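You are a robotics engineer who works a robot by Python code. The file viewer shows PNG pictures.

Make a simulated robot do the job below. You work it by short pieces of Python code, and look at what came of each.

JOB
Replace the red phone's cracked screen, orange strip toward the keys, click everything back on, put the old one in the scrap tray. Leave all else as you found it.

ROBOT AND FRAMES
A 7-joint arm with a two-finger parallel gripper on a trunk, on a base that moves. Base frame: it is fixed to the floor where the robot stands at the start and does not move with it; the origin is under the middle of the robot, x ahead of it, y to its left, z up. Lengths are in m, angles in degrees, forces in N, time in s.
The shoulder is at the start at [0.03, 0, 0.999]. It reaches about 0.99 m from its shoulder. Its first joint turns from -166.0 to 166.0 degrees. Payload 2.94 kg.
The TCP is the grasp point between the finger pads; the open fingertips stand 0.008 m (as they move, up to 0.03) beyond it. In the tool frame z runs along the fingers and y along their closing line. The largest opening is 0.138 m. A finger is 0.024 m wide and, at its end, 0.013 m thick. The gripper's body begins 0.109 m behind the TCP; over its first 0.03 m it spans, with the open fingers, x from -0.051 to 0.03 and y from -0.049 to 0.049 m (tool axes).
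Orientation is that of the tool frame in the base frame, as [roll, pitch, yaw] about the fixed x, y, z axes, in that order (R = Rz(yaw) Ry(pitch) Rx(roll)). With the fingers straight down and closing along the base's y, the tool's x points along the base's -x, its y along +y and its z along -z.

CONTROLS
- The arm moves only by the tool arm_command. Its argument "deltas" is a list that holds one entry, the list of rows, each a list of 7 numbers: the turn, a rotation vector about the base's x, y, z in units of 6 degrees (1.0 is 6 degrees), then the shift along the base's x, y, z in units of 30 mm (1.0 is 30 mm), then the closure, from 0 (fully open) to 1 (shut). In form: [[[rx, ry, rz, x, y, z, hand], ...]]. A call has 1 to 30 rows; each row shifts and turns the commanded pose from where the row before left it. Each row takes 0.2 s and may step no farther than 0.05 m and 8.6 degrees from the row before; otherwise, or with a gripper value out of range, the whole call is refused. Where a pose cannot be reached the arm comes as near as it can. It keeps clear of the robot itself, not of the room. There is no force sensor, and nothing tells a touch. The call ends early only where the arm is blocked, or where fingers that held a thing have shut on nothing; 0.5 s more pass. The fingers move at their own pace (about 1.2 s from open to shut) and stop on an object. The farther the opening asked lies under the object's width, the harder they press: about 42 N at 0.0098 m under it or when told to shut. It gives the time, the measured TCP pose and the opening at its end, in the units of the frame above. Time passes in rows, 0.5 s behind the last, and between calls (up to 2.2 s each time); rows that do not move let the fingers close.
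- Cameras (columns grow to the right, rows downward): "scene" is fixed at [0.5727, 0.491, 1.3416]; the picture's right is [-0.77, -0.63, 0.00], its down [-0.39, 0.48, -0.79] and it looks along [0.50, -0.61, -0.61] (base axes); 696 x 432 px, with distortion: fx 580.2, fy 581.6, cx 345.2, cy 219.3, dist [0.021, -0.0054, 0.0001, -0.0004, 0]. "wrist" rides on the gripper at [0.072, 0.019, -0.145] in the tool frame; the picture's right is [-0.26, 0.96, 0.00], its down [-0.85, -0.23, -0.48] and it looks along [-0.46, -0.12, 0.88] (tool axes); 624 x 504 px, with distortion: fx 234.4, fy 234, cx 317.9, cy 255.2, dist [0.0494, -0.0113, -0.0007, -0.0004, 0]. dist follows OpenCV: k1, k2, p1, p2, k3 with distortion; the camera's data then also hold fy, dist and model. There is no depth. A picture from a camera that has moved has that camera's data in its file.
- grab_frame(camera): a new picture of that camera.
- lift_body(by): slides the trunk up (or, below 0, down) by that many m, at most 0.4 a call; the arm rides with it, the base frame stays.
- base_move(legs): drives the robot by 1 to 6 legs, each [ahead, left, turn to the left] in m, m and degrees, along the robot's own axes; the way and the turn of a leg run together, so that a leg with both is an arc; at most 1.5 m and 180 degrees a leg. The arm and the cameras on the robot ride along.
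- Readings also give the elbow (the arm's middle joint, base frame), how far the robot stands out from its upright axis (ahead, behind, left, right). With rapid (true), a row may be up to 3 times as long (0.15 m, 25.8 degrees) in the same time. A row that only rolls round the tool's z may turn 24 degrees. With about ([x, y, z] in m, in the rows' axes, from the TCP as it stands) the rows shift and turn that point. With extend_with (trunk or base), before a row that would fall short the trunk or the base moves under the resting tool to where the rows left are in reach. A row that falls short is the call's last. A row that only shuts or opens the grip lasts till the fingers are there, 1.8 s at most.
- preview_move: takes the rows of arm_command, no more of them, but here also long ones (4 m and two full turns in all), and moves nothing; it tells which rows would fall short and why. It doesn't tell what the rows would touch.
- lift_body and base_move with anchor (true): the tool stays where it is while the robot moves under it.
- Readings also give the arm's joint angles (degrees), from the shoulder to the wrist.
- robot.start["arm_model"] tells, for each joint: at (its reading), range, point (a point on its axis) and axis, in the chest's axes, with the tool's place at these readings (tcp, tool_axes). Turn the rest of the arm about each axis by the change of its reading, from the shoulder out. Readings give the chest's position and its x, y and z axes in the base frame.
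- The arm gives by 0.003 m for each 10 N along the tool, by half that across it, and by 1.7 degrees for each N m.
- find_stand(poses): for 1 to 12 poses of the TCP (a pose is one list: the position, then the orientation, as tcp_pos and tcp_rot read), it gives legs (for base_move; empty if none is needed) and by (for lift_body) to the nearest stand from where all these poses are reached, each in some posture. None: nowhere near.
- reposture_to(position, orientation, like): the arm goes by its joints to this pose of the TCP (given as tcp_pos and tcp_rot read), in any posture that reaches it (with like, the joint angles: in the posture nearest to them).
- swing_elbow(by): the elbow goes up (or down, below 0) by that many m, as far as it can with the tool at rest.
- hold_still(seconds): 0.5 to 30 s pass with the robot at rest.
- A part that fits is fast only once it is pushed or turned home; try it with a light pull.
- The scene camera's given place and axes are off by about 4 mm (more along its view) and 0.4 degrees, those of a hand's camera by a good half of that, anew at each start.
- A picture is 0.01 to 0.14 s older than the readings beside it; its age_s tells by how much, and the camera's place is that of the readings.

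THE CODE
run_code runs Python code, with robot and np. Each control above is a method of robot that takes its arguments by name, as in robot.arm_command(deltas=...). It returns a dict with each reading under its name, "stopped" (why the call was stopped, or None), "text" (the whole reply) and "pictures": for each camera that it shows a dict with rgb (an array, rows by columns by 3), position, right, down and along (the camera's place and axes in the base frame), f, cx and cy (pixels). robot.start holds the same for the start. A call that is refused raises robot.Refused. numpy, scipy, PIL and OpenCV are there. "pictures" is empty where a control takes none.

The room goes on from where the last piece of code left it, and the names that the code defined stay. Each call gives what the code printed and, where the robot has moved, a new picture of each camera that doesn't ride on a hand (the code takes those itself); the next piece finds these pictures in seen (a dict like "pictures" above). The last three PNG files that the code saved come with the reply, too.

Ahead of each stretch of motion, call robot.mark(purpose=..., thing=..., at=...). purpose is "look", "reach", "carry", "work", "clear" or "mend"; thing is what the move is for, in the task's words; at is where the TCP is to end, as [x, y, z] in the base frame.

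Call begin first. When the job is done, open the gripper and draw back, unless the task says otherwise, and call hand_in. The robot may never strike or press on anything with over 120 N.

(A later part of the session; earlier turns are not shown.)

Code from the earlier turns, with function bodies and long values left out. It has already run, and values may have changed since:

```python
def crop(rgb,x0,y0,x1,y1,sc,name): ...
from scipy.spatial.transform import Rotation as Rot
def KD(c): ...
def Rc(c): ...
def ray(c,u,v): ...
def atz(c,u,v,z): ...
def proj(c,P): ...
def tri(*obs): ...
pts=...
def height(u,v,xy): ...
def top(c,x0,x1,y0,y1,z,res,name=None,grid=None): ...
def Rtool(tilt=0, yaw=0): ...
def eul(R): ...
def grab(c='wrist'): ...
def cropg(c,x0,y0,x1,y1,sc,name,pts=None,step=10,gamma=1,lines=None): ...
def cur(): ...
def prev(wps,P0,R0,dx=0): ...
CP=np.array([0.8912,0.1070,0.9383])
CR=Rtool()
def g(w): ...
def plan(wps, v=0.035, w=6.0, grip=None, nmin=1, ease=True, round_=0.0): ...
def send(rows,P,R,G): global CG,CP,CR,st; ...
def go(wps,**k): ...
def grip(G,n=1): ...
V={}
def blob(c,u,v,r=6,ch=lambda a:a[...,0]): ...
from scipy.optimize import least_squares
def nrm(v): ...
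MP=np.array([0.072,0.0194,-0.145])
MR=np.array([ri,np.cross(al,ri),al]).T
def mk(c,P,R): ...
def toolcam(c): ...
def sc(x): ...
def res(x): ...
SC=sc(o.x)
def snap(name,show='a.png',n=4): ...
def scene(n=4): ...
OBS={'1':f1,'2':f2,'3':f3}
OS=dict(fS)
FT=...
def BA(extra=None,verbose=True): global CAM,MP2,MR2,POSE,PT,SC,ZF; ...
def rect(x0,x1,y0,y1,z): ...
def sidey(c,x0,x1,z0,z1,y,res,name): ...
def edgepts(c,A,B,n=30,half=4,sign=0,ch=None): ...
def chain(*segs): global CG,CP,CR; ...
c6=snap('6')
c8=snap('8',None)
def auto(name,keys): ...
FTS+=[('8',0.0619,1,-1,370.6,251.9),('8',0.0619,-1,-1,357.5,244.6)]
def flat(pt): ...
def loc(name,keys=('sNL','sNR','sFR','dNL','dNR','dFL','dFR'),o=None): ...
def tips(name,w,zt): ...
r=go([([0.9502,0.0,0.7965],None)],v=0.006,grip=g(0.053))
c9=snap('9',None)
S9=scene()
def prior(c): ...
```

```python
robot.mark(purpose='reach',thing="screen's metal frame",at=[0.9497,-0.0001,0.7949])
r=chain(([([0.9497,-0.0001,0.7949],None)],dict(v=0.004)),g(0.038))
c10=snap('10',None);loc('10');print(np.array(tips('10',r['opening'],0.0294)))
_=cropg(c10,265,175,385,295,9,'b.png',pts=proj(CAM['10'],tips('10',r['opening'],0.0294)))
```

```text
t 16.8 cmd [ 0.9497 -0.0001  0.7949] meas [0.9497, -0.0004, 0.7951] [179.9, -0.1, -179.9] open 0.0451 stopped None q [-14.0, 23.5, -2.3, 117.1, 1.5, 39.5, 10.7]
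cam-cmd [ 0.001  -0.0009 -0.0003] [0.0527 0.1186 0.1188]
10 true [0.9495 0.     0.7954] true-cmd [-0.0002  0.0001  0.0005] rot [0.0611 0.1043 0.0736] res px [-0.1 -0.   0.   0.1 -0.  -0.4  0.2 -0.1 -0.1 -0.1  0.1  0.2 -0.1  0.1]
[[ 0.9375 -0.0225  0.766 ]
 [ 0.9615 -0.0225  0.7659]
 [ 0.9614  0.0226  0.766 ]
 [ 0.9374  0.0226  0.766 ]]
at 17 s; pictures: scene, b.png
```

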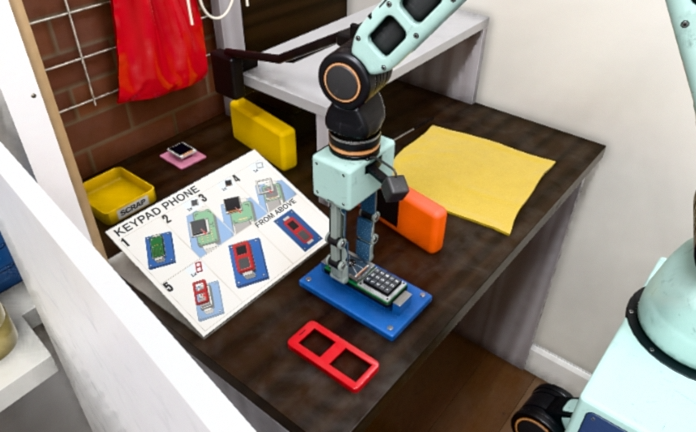

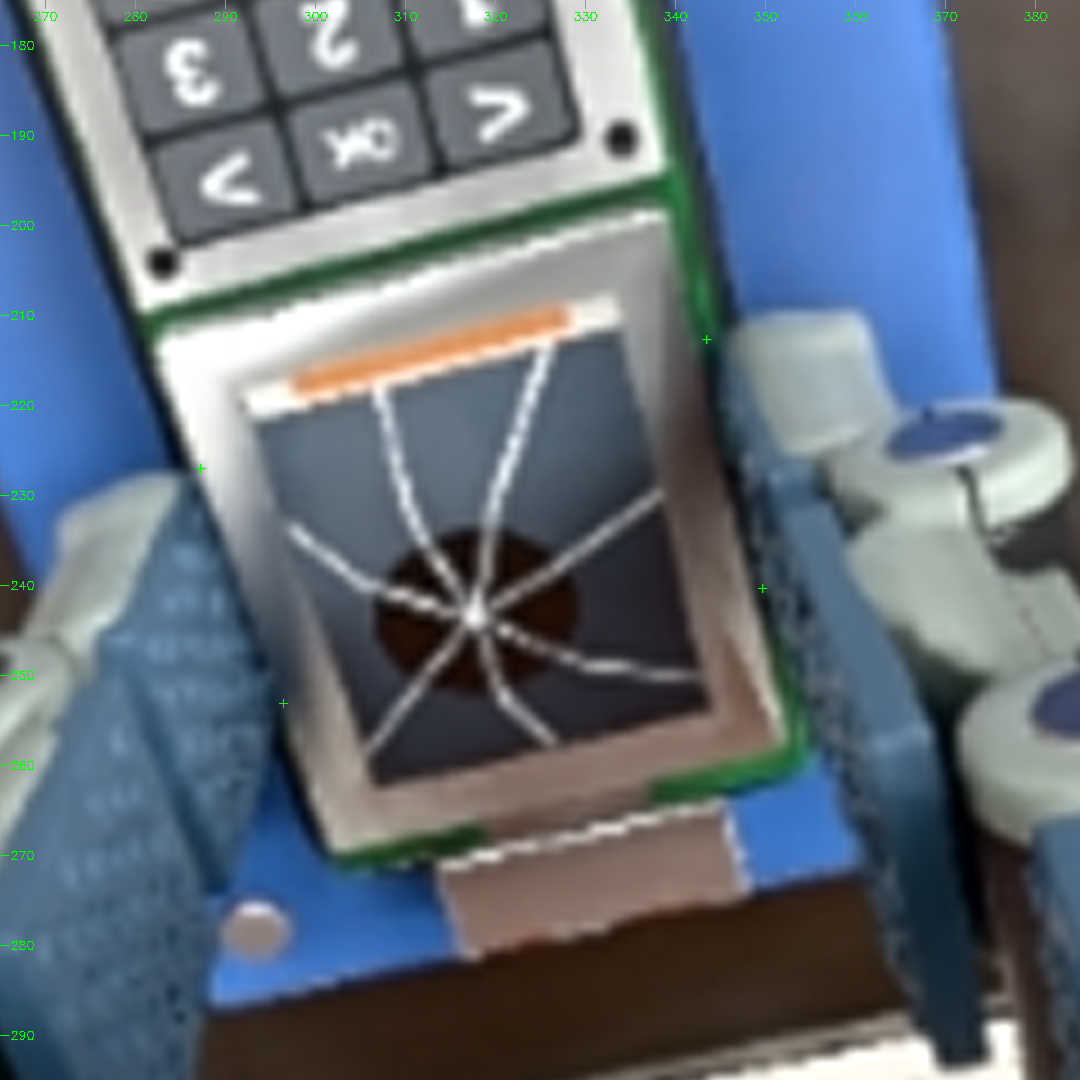

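```python
robot.mark(purpose='work',thing="screen's metal frame",at=[0.9497,-0.0001,0.8105])
r=go([([0.9497,-0.0001,0.8105],None)],v=0.003)
c11=snap('11',None);loc('11')
_=cropg(c11,265,175,385,295,9,'b.png')
S11=scene();_=cropg(S11,310,225,400,305,12,'c.png')
```

```text
t 18.5 cmd [ 0.9497 -0.0001  0.8105] meas [0.95, 0.0009, 0.8097] [180.0, -0.3, -180.0] open 0.0432 stopped None q [-14.1, 21.9, -2.3, 116.4, 1.5, 41.8, 10.8]
cam-cmd [ 0.0006 -0.0002 -0.0004] [0.1832 0.2079 0.1083]
11 true [0.9499 0.0003 0.8097] true-cmd [ 0.0002  0.0004 -0.0008] rot [0.0465 0.2007 0.0056] res px [-0.1  0.   0.   0.1 -0.7 -0.3  0.2 -0.1 -0.1  0.   0.2  0.1  0.   0.1]
at 18 s; pictures: scene, b.png, c.png
```

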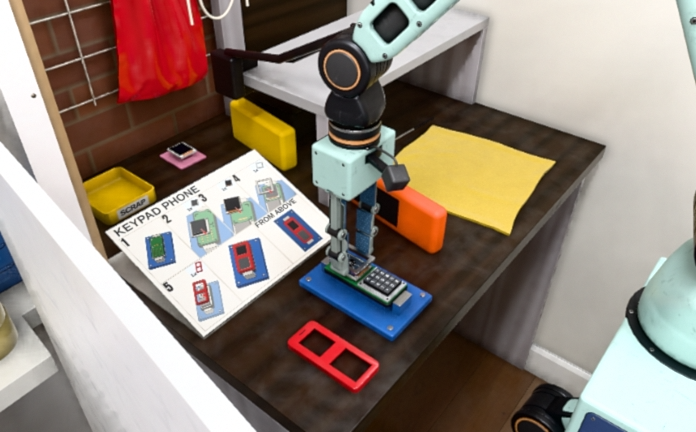

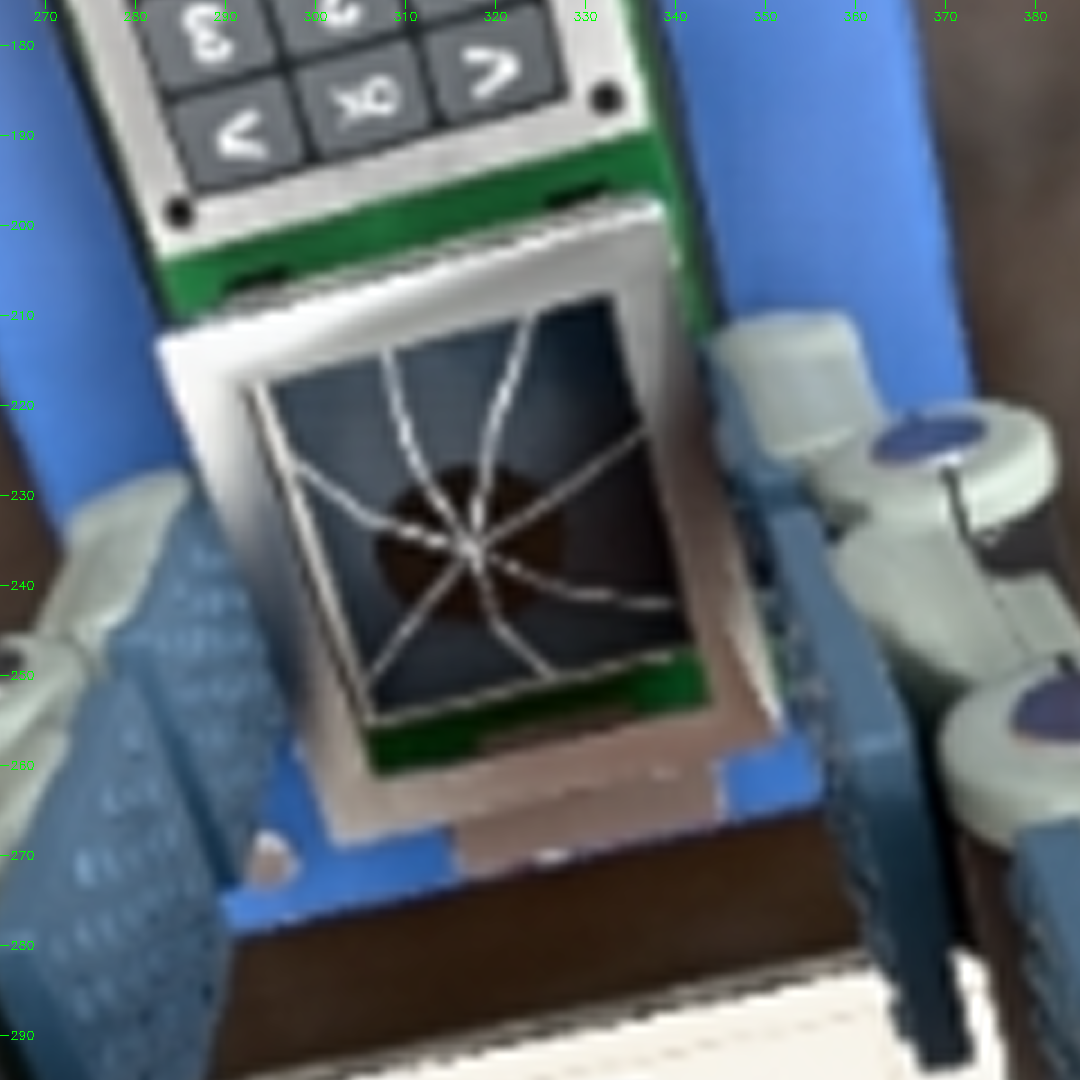

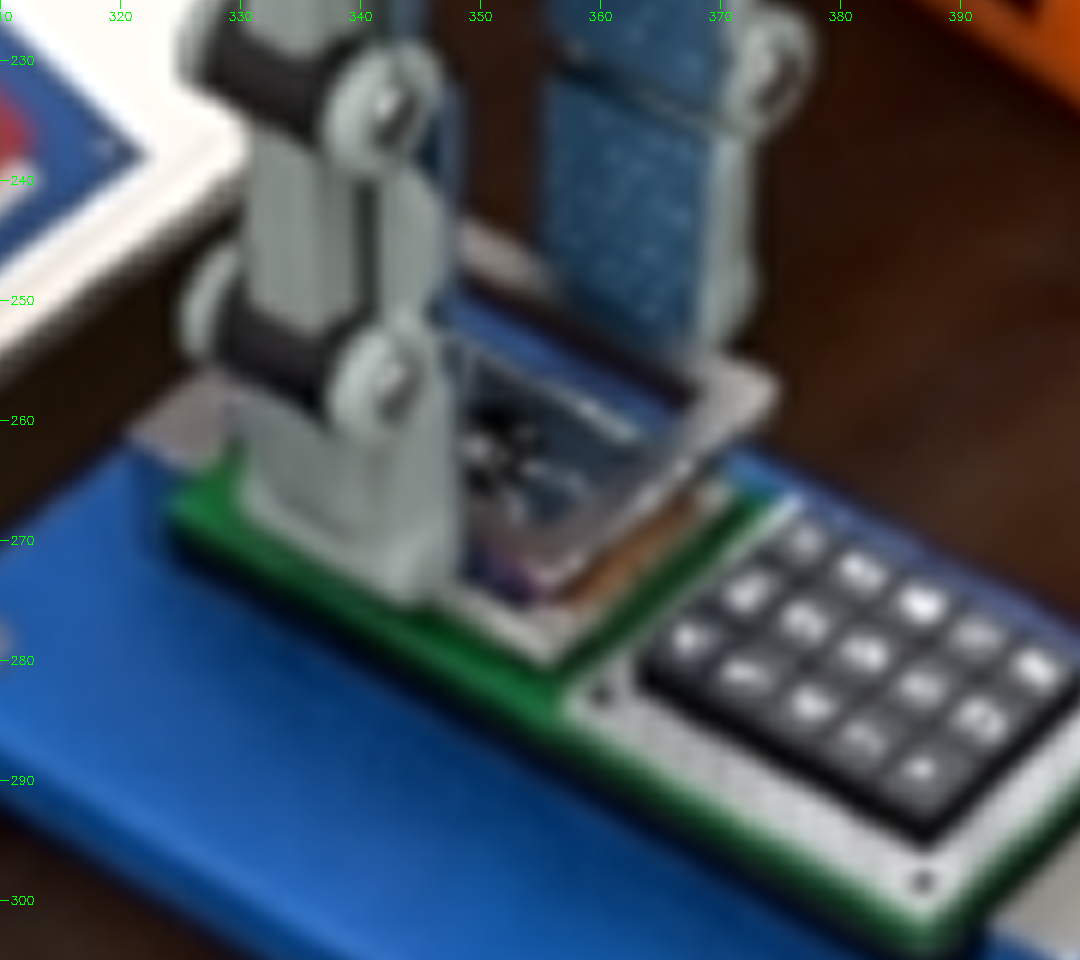

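```python
FRAME_OFF=np.array([0.99,0.105,0.7607])
robot.mark(purpose='carry',thing="screen's metal frame",at=FRAME_OFF.tolist())
r=chain(([([0.9497,-0.0001,0.82],None),([0.99,0.105,0.82],None),([0.99,0.105,0.767],None)],dict(v=0.028,round_=0.035)),([(FRAME_OFF,None)],dict(v=0.0035,ease=False)))
c12=snap('12',None);loc('12',keys=('sNL','sNR','dNL','dNR','dFL'))
_=cropg(c12,70,110,370,310,4.5,'a.png')
_=cropg(c12,110,190,210,290,10,'b.png')
S12=scene();_=cropg(S12,240,235,400,325,8,'c.png')
```

```text
t 20.5 cmd [0.99   0.105  0.7607] meas [0.9921, 0.1058, 0.76] [180.0, -0.3, -180.0] open 0.0432 stopped None q [-23.4, 35.7, -0.4, 102.7, 0.6, 41.7, 22.5]
cam-cmd [ 0.0017  0.0005 -0.0002] [0.1096 0.2767 0.2551]
code10:7: RuntimeWarning: divide by zero encountered in divide
  A=a[Y,X];bg=np.median(A[(d>r-1)&(d<=r)]);fg=np.median(A[d<2]);w=np.clip((A-bg)/(fg-bg)*1.6-.3,0,1)*(d<=r)
code10:7: RuntimeWarning: invalid value encountered in divide
  A=a[Y,X];bg=np.median(A[(d>r-1)&(d<=r)]);fg=np.median(A[d<2]);w=np.clip((A-bg)/(fg-bg)*1.6-.3,0,1)*(d<=r)
Traceback (most recent call last):
  File "code25", line 5, in <module>
    c12=snap('12',None);loc('12',keys=('sNL','sNR','dNL','dNR','dFL'))
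                        ~~~^^^^^^^^^^^^^^^^^^^^^^^^^^^^^^^^^^^^^^^^^^^
  File "code21", line 3, in loc
    c=V[name];o=o or auto(name,keys);P0,R0=prior(c)
                     ~~~~^^^^^^^^^^^
  File "code20", line 7, in auto
    o[k]=blob(c,u,v,int(np.ceil(rad*234/d+(2.5 if k[0]=='s' else 1.0))))
         ~~~~^^^^^^^^^^^^^^^^^^^^^^^^^^^^^^^^^^^^^^^^^^^^^^^^^^^^^^^^^^^
  File "code10", line 6, in blob
    Y,X=np.mgrid[int(v)-r:int(v)+r+2,int(u)-r:int(u)+r+2];d=np.hypot(X-u,Y-v)
                 ~~~^^^
ValueError: cannot convert float NaN to integer
at 21 s; pictures: scene
```

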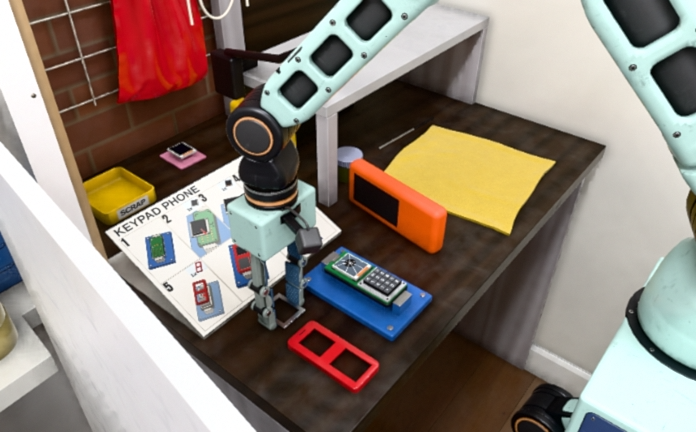

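```python
c12=V['12'];P,R=prior(c12);k0=mk(c12,P+R@MP2,R@MR2)
_=cropg(c12,0,60,370,310,3.6,'a.png',pts=proj(k0,[PT[k] for k in ('sNL','sNR','dNL','dNR','dFL','sFL')]),step=20)
_=cropg(c12,110,190,210,290,10,'b.png')
S12=scene();_=cropg(S12,250,235,410,335,8,'c.png')
```

```text
at 21 s; pictures: a.png, b.png, c.png
```

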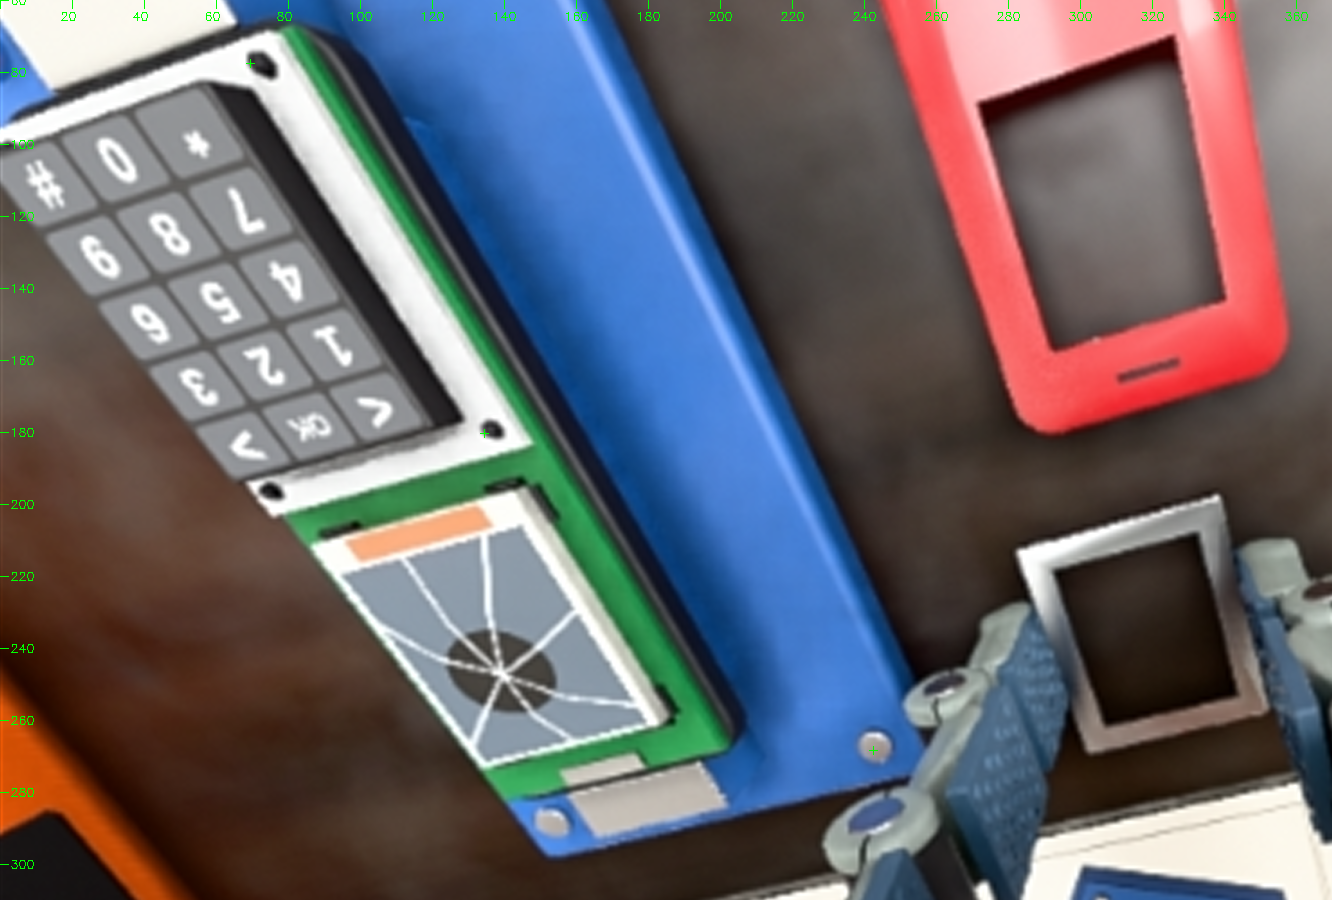

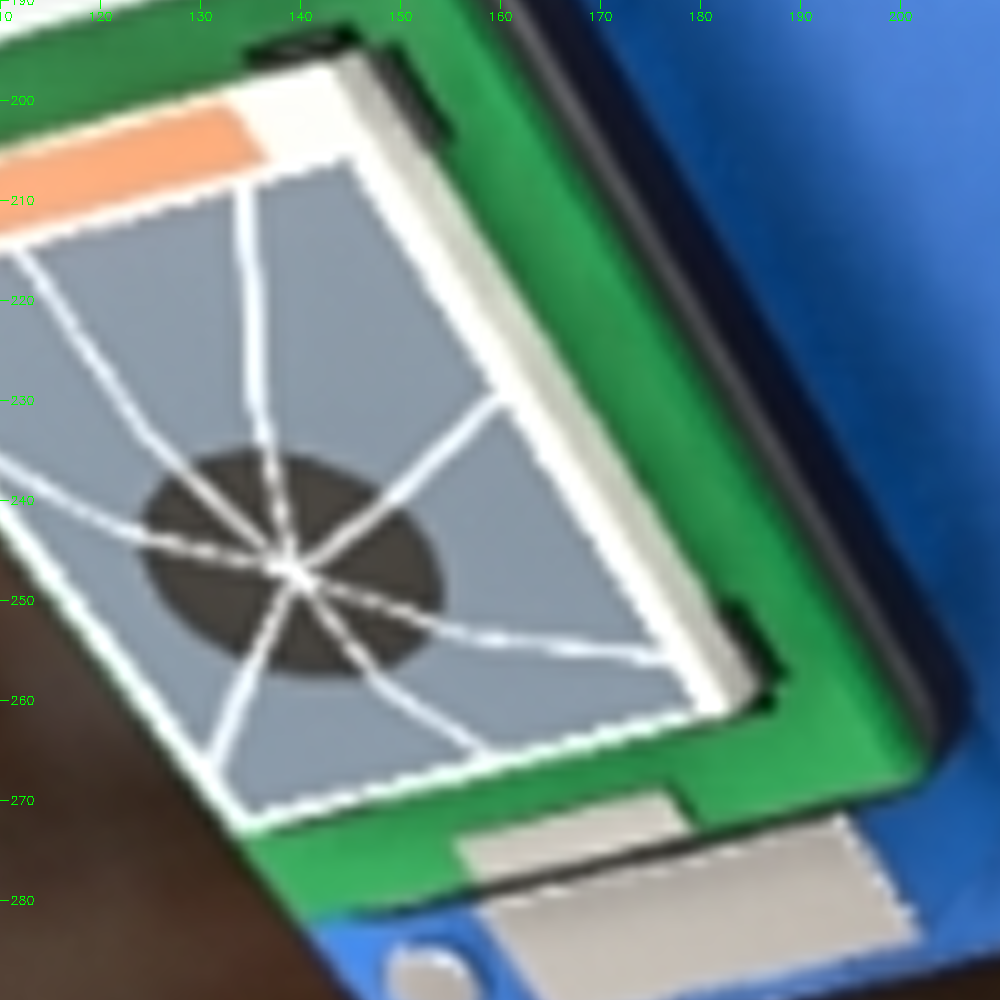

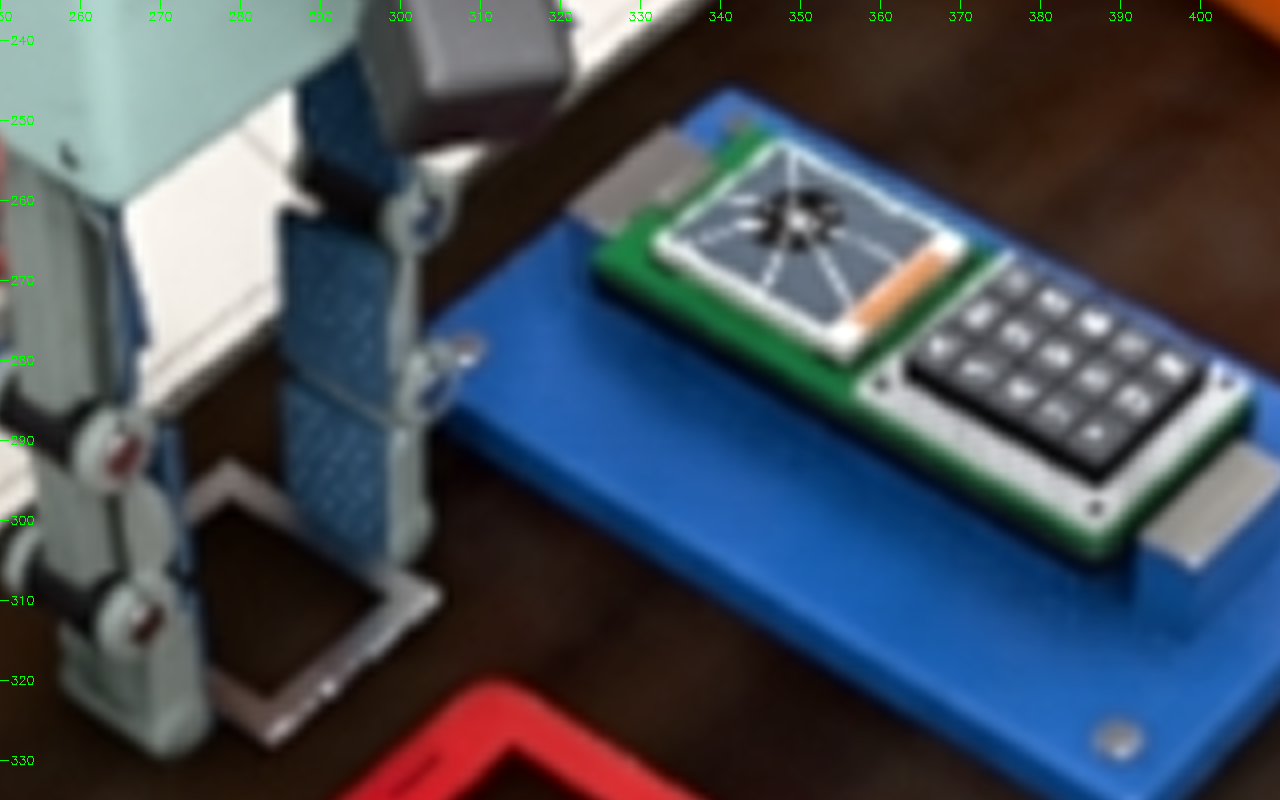

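```python
OBS['12']={'sFL':blob(c12,243,267,7),'sFR':blob(c12,153.2,288.3,7),'dNL':blob(c12,72,77.6,6),'dFL':blob(c12,136.2,179.2,5),'dFR':blob(c12,75,196.3,5),'crack':(139.4,247.2)}
BA(flat,True)
_=top(CAM['12'],0.91,0.995,-0.035,0.035,0.769,0.00008,'a.png',0.005)
_=sidey(CAM['12'],0.91,0.99,0.75,0.78,0.018,0.00006,'b.png')
_=top(CAM['11'],0.91,0.995,-0.035,0.035,0.769,0.00008,'c.png',0.005)
print(POSE['12'][0])
for k,(u,v,z) in pts.items():
    if k[:3] in('new','pad','tra','wal','yel','pos','she'): print(k,atz(SC,u,v,z+0.0105))
```

```text
rms 0.5908895445164237 mount [-0.001  -0.0006  0.0014] [ 0.0896  0.2941 -0.1822] {0.1378: np.float64(0.0079), 0.0815: np.float64(0.0259), 0.0656: np.float64(0.0277), 0.0619: np.float64(0.0282)}
1 pose-cmd [-0.0002 -0.0001 -0.0002] [ 0.0055  0.0021 -0.0322]
2 pose-cmd [ 0.0004  0.0001 -0.0002] [0.0825 0.0604 0.1256]
3 pose-cmd [ 0.0006 -0.0004  0.0003] [0.0493 0.0642 0.068 ]
4 pose-cmd [-0.0002 -0.0005 -0.0001] [-0.0459  0.0343  0.0583]
5 pose-cmd [ 0.0001 -0.0001 -0.0011] [0.0424 0.0722 0.0835]
6 pose-cmd [ 0.0008 -0.0007 -0.0006] [0.0549 0.0675 0.0809]
8 pose-cmd [-0.0002  0.0003 -0.0016] [0.0652 0.1287 0.082 ]
9 pose-cmd [0.0006 0.0001 0.0004] [0.0793 0.1385 0.0794]
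12 pose-cmd [0.0008 0.0004 0.0009] [0.031  0.2014 0.1188]
sNL [0.8517 0.04   0.7428]
sNR [ 0.8518 -0.0398  0.7426]
sFL [0.999  0.0399 0.7428]
crack [ 0.9556 -0.0027  0.7693]
kNL [0.8741 0.0169 0.7737]
kNR [ 0.8741 -0.0168  0.7736]
kFL [0.9171 0.0167 0.7736]
kFR [ 0.9172 -0.0166  0.7736]
wNL [0.933  0.0162 0.7736]
wNR [ 0.933  -0.0157  0.7736]
wFL [0.9698 0.0163 0.7737]
wFR [ 0.9699 -0.0159  0.7736]
ear [ 0.9777 -0.      0.7736]
cNL [0.8553 0.0148 0.7605]
cNR [ 0.8554 -0.0148  0.7604]
sFR [ 0.9993 -0.0398  0.7428]
dFL [0.9191 0.0195 0.7675]
dNL [0.8729 0.0195 0.7674]
dNR [ 0.8729 -0.0192  0.7677]
fNL [0.924  0.0217 0.7703]
fNR [ 0.9244 -0.0218  0.7701]
fFR [ 0.9758 -0.0219  0.7704]
iNL [0.9301 0.016  0.7701]
iNR [ 0.9301 -0.0159  0.7701]
iFR [ 0.9702 -0.0162  0.7701]
dFR [ 0.9186 -0.0188  0.7676]
Traceback (most recent call last):
  File "code27", line 6, in <module>
    _=top(CAM['11'],0.91,0.995,-0.035,0.035,0.769,0.00008,'c.png',0.005)
          ~~~^^^^^^
KeyError: '11'
at 21 s; pictures: a.png, b.png
```

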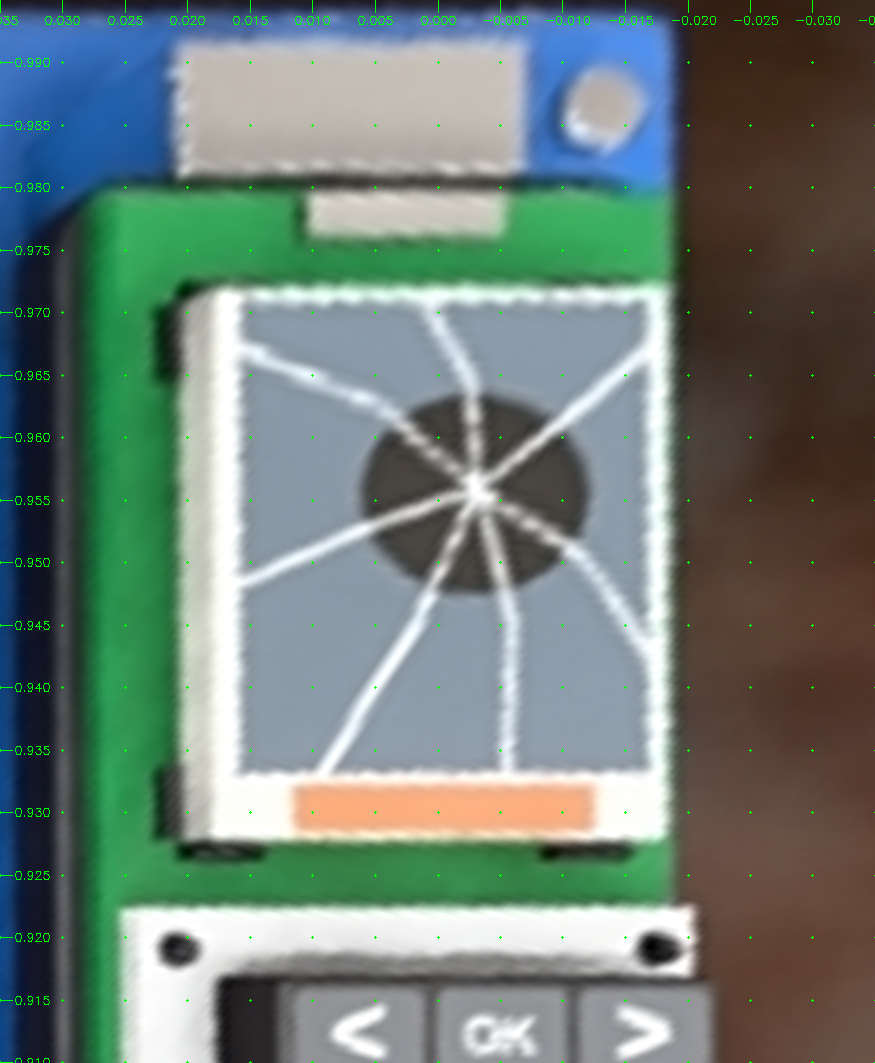

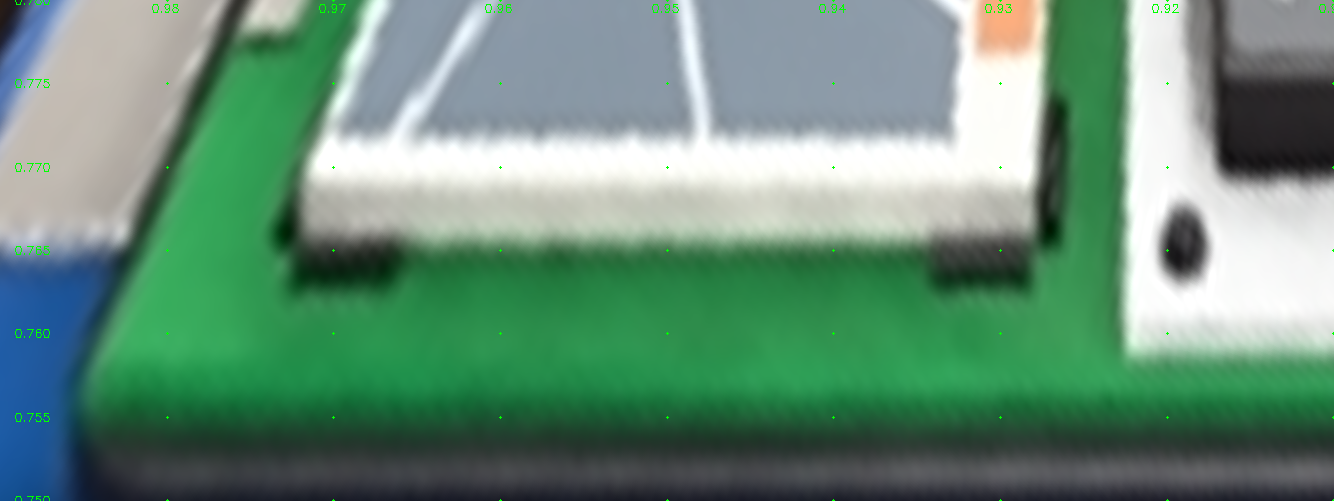

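```python
robot.mark(purpose='clear',thing="screen's metal frame",at=FRAME_OFF.tolist())
r=grip(g(0.053))
c13=snap('13',None)
robot.mark(purpose='reach',thing="cracked screen",at=[0.9497,0.0,0.8005])
r=chain(([([0.99,0.105,0.785],None)],dict(v=0.015,ease=False)),([([0.99,0.105,0.822],None),([0.9497,0,0.822],None),([0.9497,0,0.8005],None)],dict(v=0.028,round_=0.03,grip=g(0.047))))
c14=snap('14',None);loc('14')
_=cropg(c13,265,175,385,295,9,'a.png')
_=top(CAM['14'],0.91,0.995,-0.035,0.035,0.769,0.00008,'b.png',0.005)
for k,(u,v,z) in pts.items():
    if k[:3] in('new','pad','tra','wal','yel','pos','she'): print(k,atz(SC,u,v,z+0.0105))
_=cropg(S12,60,0,350,240,4.5,'c.png',gamma=0.6,step=20)
```

```text
t 21.1 cmd [0.99   0.105  0.7607] meas [0.9921, 0.1058, 0.7602] [180.0, -0.2, -180.0] open 0.0528 stopped None q [-23.4, 35.7, -0.4, 102.7, 0.6, 41.7, 22.5]
cam-cmd [ 0.0015  0.0004 -0.    ] [0.1239 0.2384 0.262 ]
t 23.4 cmd [0.9497 0.     0.8005] meas [0.9511, -0.0004, 0.7992] [179.9, -0.2, -180.0] open 0.0468 stopped None q [-13.6, 23.0, -1.8, 116.8, 1.4, 40.2, 10.7]
cam-cmd [ 0.0003 -0.0001 -0.0019] [0.2388 0.0487 0.1178]
14 true [0.9503 0.0006 0.7998] true-cmd [ 0.0006  0.0006 -0.0007] rot [0.1543 0.1127 0.1477] res px [-0.1 -0.1  0.1  0.   0.1 -0.2  0.  -0.  -0.1 -0.1  0.2  0.1 -0.6  0.7]
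newscr [ 1.4184 -0.0646  0.7505]
padL [ 1.4637 -0.0406  0.7305]
padN [ 1.3903 -0.0369  0.7305]
padR [ 1.389  -0.0979  0.7305]
tray [1.3832 0.0976 0.7605]
trayN [1.3473 0.1469 0.7305]
trayR [1.3392 0.0571 0.7305]
sheetNL [1.0398 0.2044 0.7305]
sheetNR [ 1.0381 -0.0837  0.7305]
post [ 1.1027 -0.1267  0.7305]
yellowN [ 1.2372 -0.1592  0.7305]
yellowF [ 1.4047 -0.1802  0.7305]
wall [ 1.5029 -0.0724  0.7305]
wall2 [ 1.4956 -0.2398  0.7305]
sheetFLfoot [1.277  0.1948 0.7305]
at 23 s; pictures: scene, a.png, b.png, c.png
```

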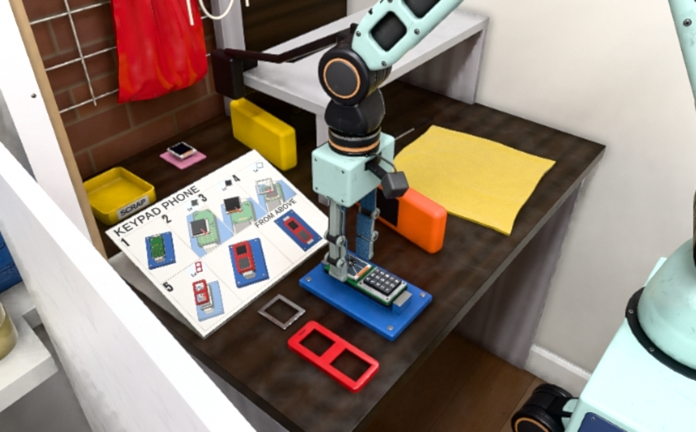

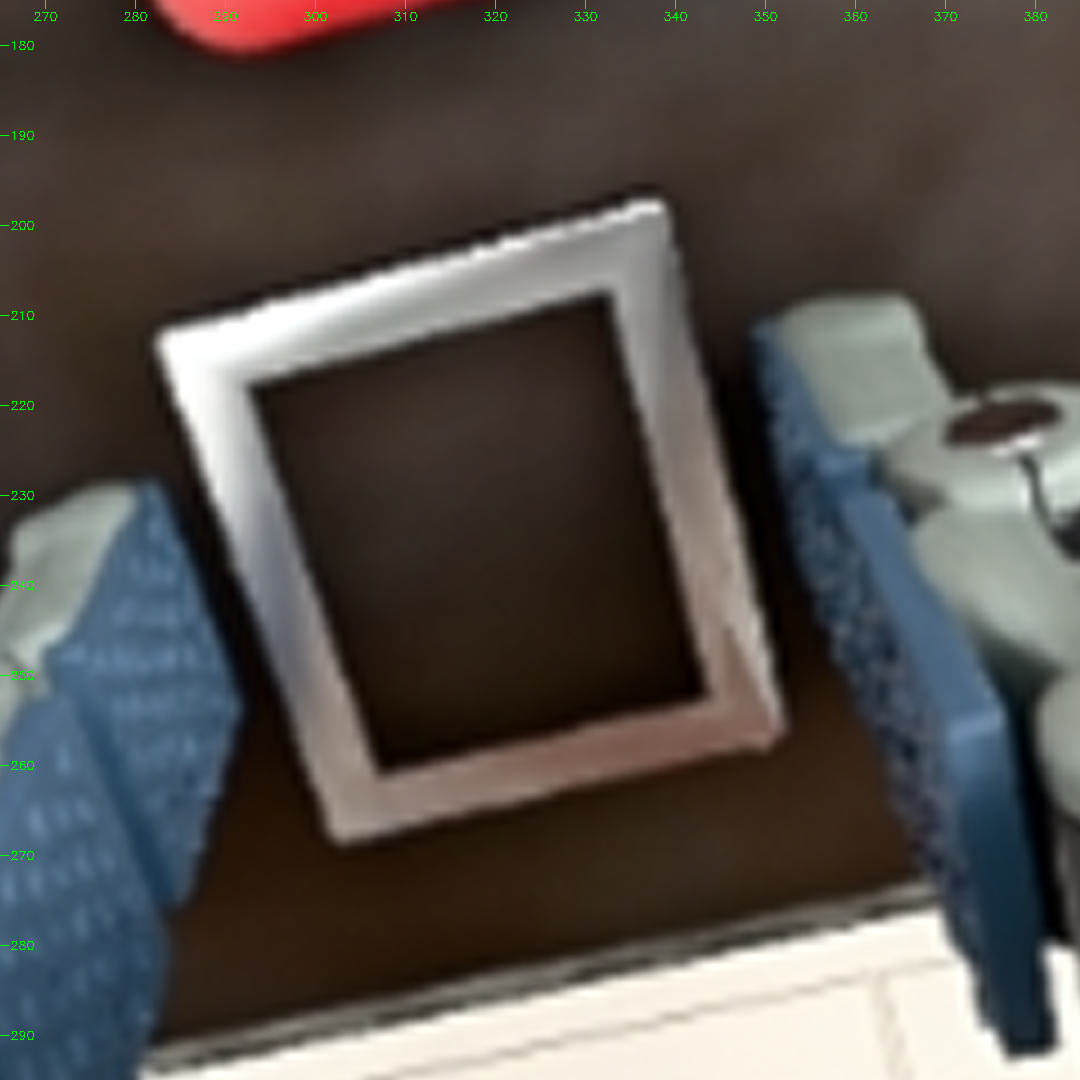

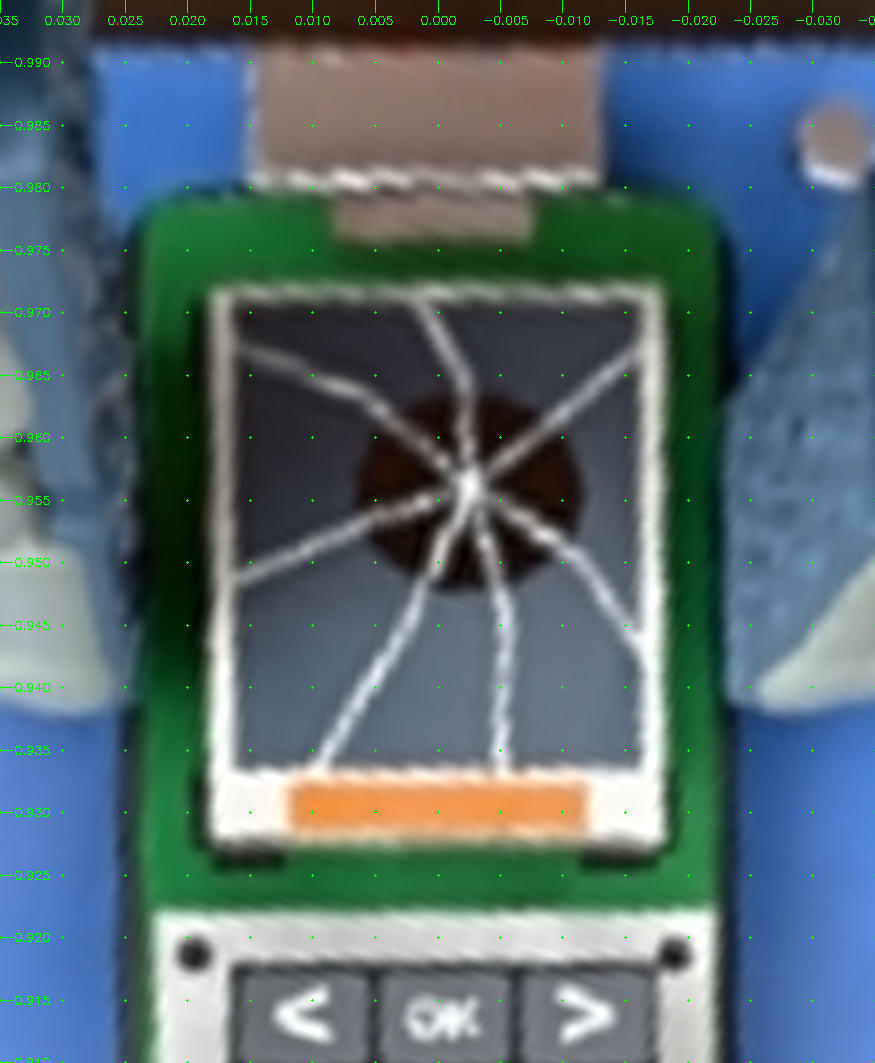

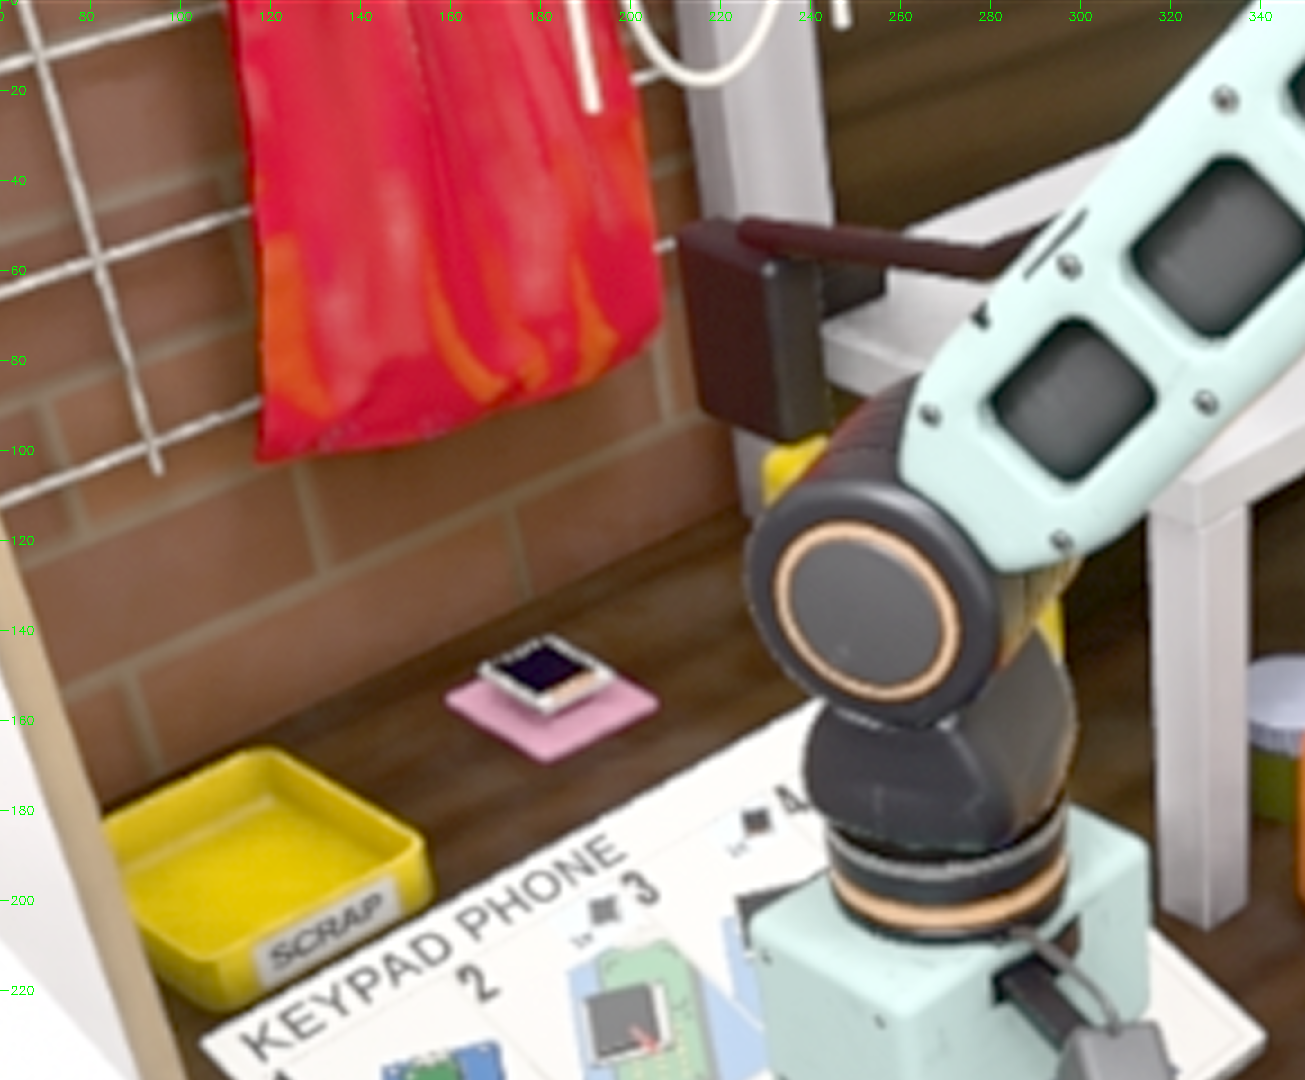

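```python
robot.mark(purpose='reach',thing="cracked screen",at=[0.9496,-0.0003,0.7957])
r=go([([0.9496,-0.0003,0.7959],None)],v=0.003)
snap('15',None);P,R=loc('15',keys=('sNL','sNR','sFR','dNL','dNR','dFL'))
e=np.array([0.95,0.0,0.7956])-P;print('err',e)
e=np.where(np.abs(e)>0.0003,e,0)
r=send([[0,0,0,*map(float,e/.03),g(0.030)],[0,0,0,0,0,0,g(0.030)],[0,0,0,0,0,0,g(0.030)]],CP+e,CR,g(0.030))
c16=snap('16',None);loc('16',keys=('sNL','sNR','dNL','dNR','dFL'))
_=cropg(c16,265,175,385,295,9,'a.png')
```

```text
t 24.3 cmd [ 0.9496 -0.0003  0.7959] meas [0.9517, -0.0004, 0.7953] [179.8, -0.1, -179.9] open 0.0468 stopped None q [-13.6, 23.6, -1.8, 116.9, 1.4, 39.6, 10.7]
cam-cmd [ 0.0021 -0.0005 -0.    ] [0.1586 0.025  0.1773]
15 true [0.9507 0.0003 0.7959] true-cmd [0.0011 0.0006 0.    ] rot [0.1361 0.0665 0.1341] res px [-0.1  0.   0.   0.   0.1 -0.1  0.1 -0.1 -0.2 -0.   0.1  0.2]
err [-0.0007 -0.0003 -0.0003]
t 25.9 cmd [ 0.9489 -0.0006  0.7956] meas [0.9508, -0.0001, 0.7966] [179.9, -0.1, -179.9] open 0.036 stopped None q [-13.6, 23.4, -1.9, 117.0, 1.4, 39.6, 10.8]
cam-cmd [ 0.0006  0.0007 -0.0002] [0.0812 0.0614 0.2446]
16 true [ 0.95   -0.0002  0.7963] true-cmd [0.0012 0.0005 0.0008] rot [0.0519 0.041  0.1175] res px [-0.1  0.   0.   0.   0.1 -0.1 -0.   0.  -0.   0.1]
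at 26 s; pictures: scene, a.png
```

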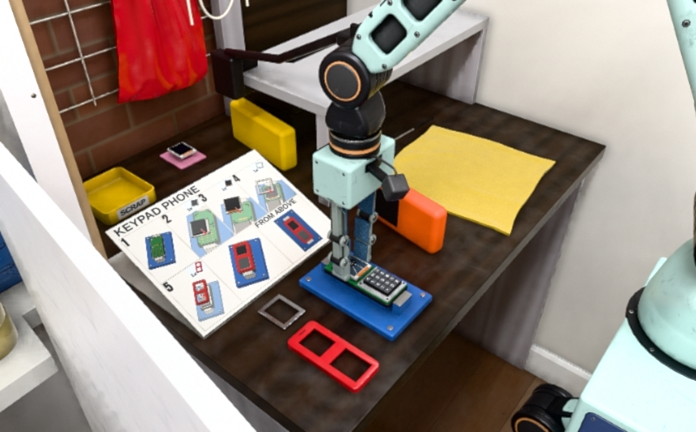

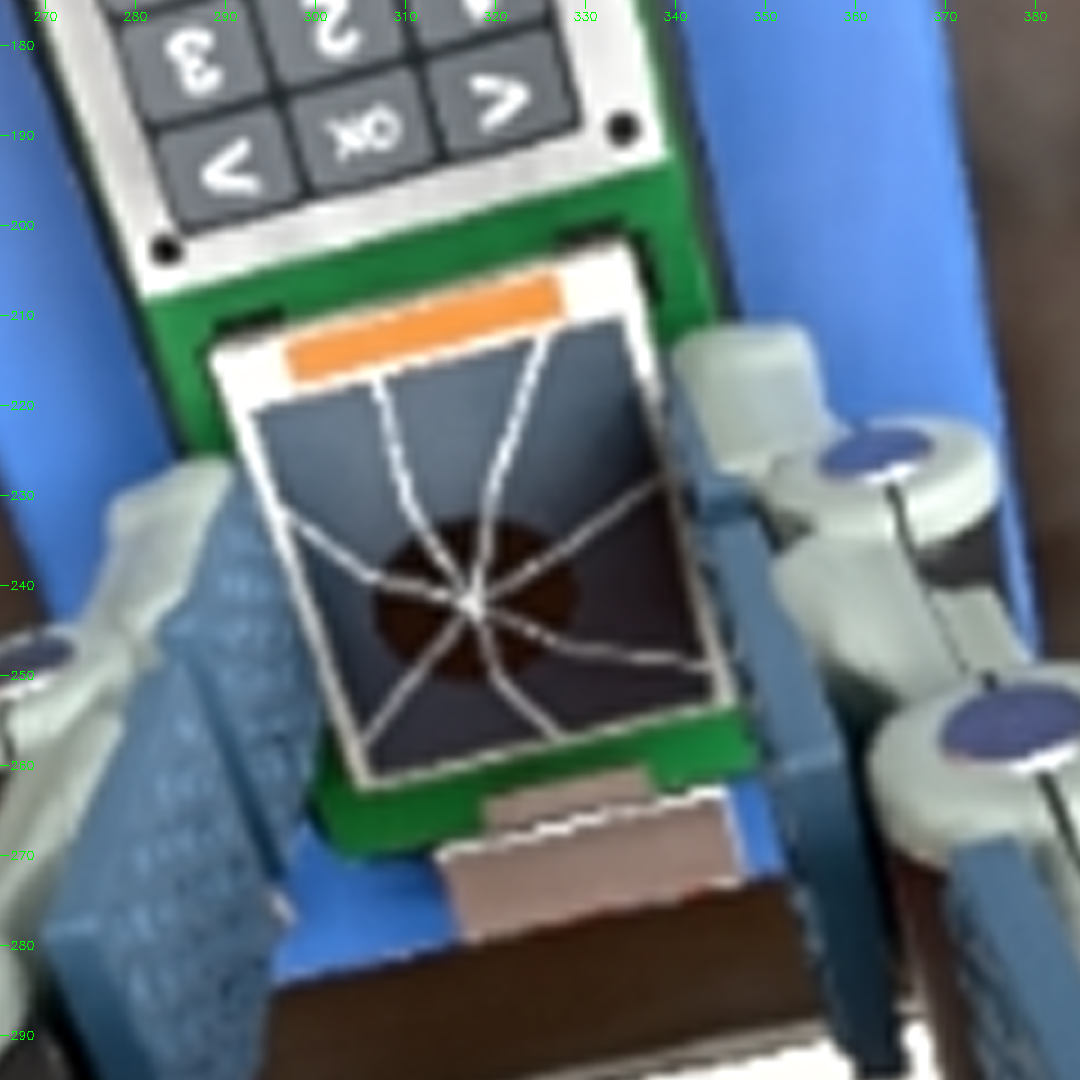

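```python
robot.mark(purpose='work',thing="cracked screen",at=[0.9489,-0.0006,0.811])
r=go([([0.9489,-0.0006,0.811],None)],v=0.003)
c17=snap('17',None);loc('17',keys=('sNL','sNR','dNL','dNR','dFL'))
_=cropg(c17,265,175,385,295,9,'a.png')
S17=scene();_=cropg(S17,310,225,400,305,12,'b.png')
_=cropg(S17,0,0,260,300,4,'c.png',gamma=1.3,step=20)
```

```text
t 27.6 cmd [ 0.9489 -0.0006  0.811 ] meas [0.9487, -0.0002, 0.8098] [179.8, -0.2, -179.9] open 0.036 stopped None q [-13.7, 21.7, -1.9, 116.7, 1.3, 41.7, 10.9]
cam-cmd [0.0006 0.0003 0.0004] [0.1399 0.076  0.3071]
17 true [0.9492 0.0006 0.8107] true-cmd [ 0.0003  0.0012 -0.0003] rot [0.0972 0.0808 0.109 ] res px [-0.1  0.1  0.  -0.1  0.  -0.  -0.1 -0.   0.2  0. ]
at 28 s; pictures: scene, a.png, b.png, c.png
```

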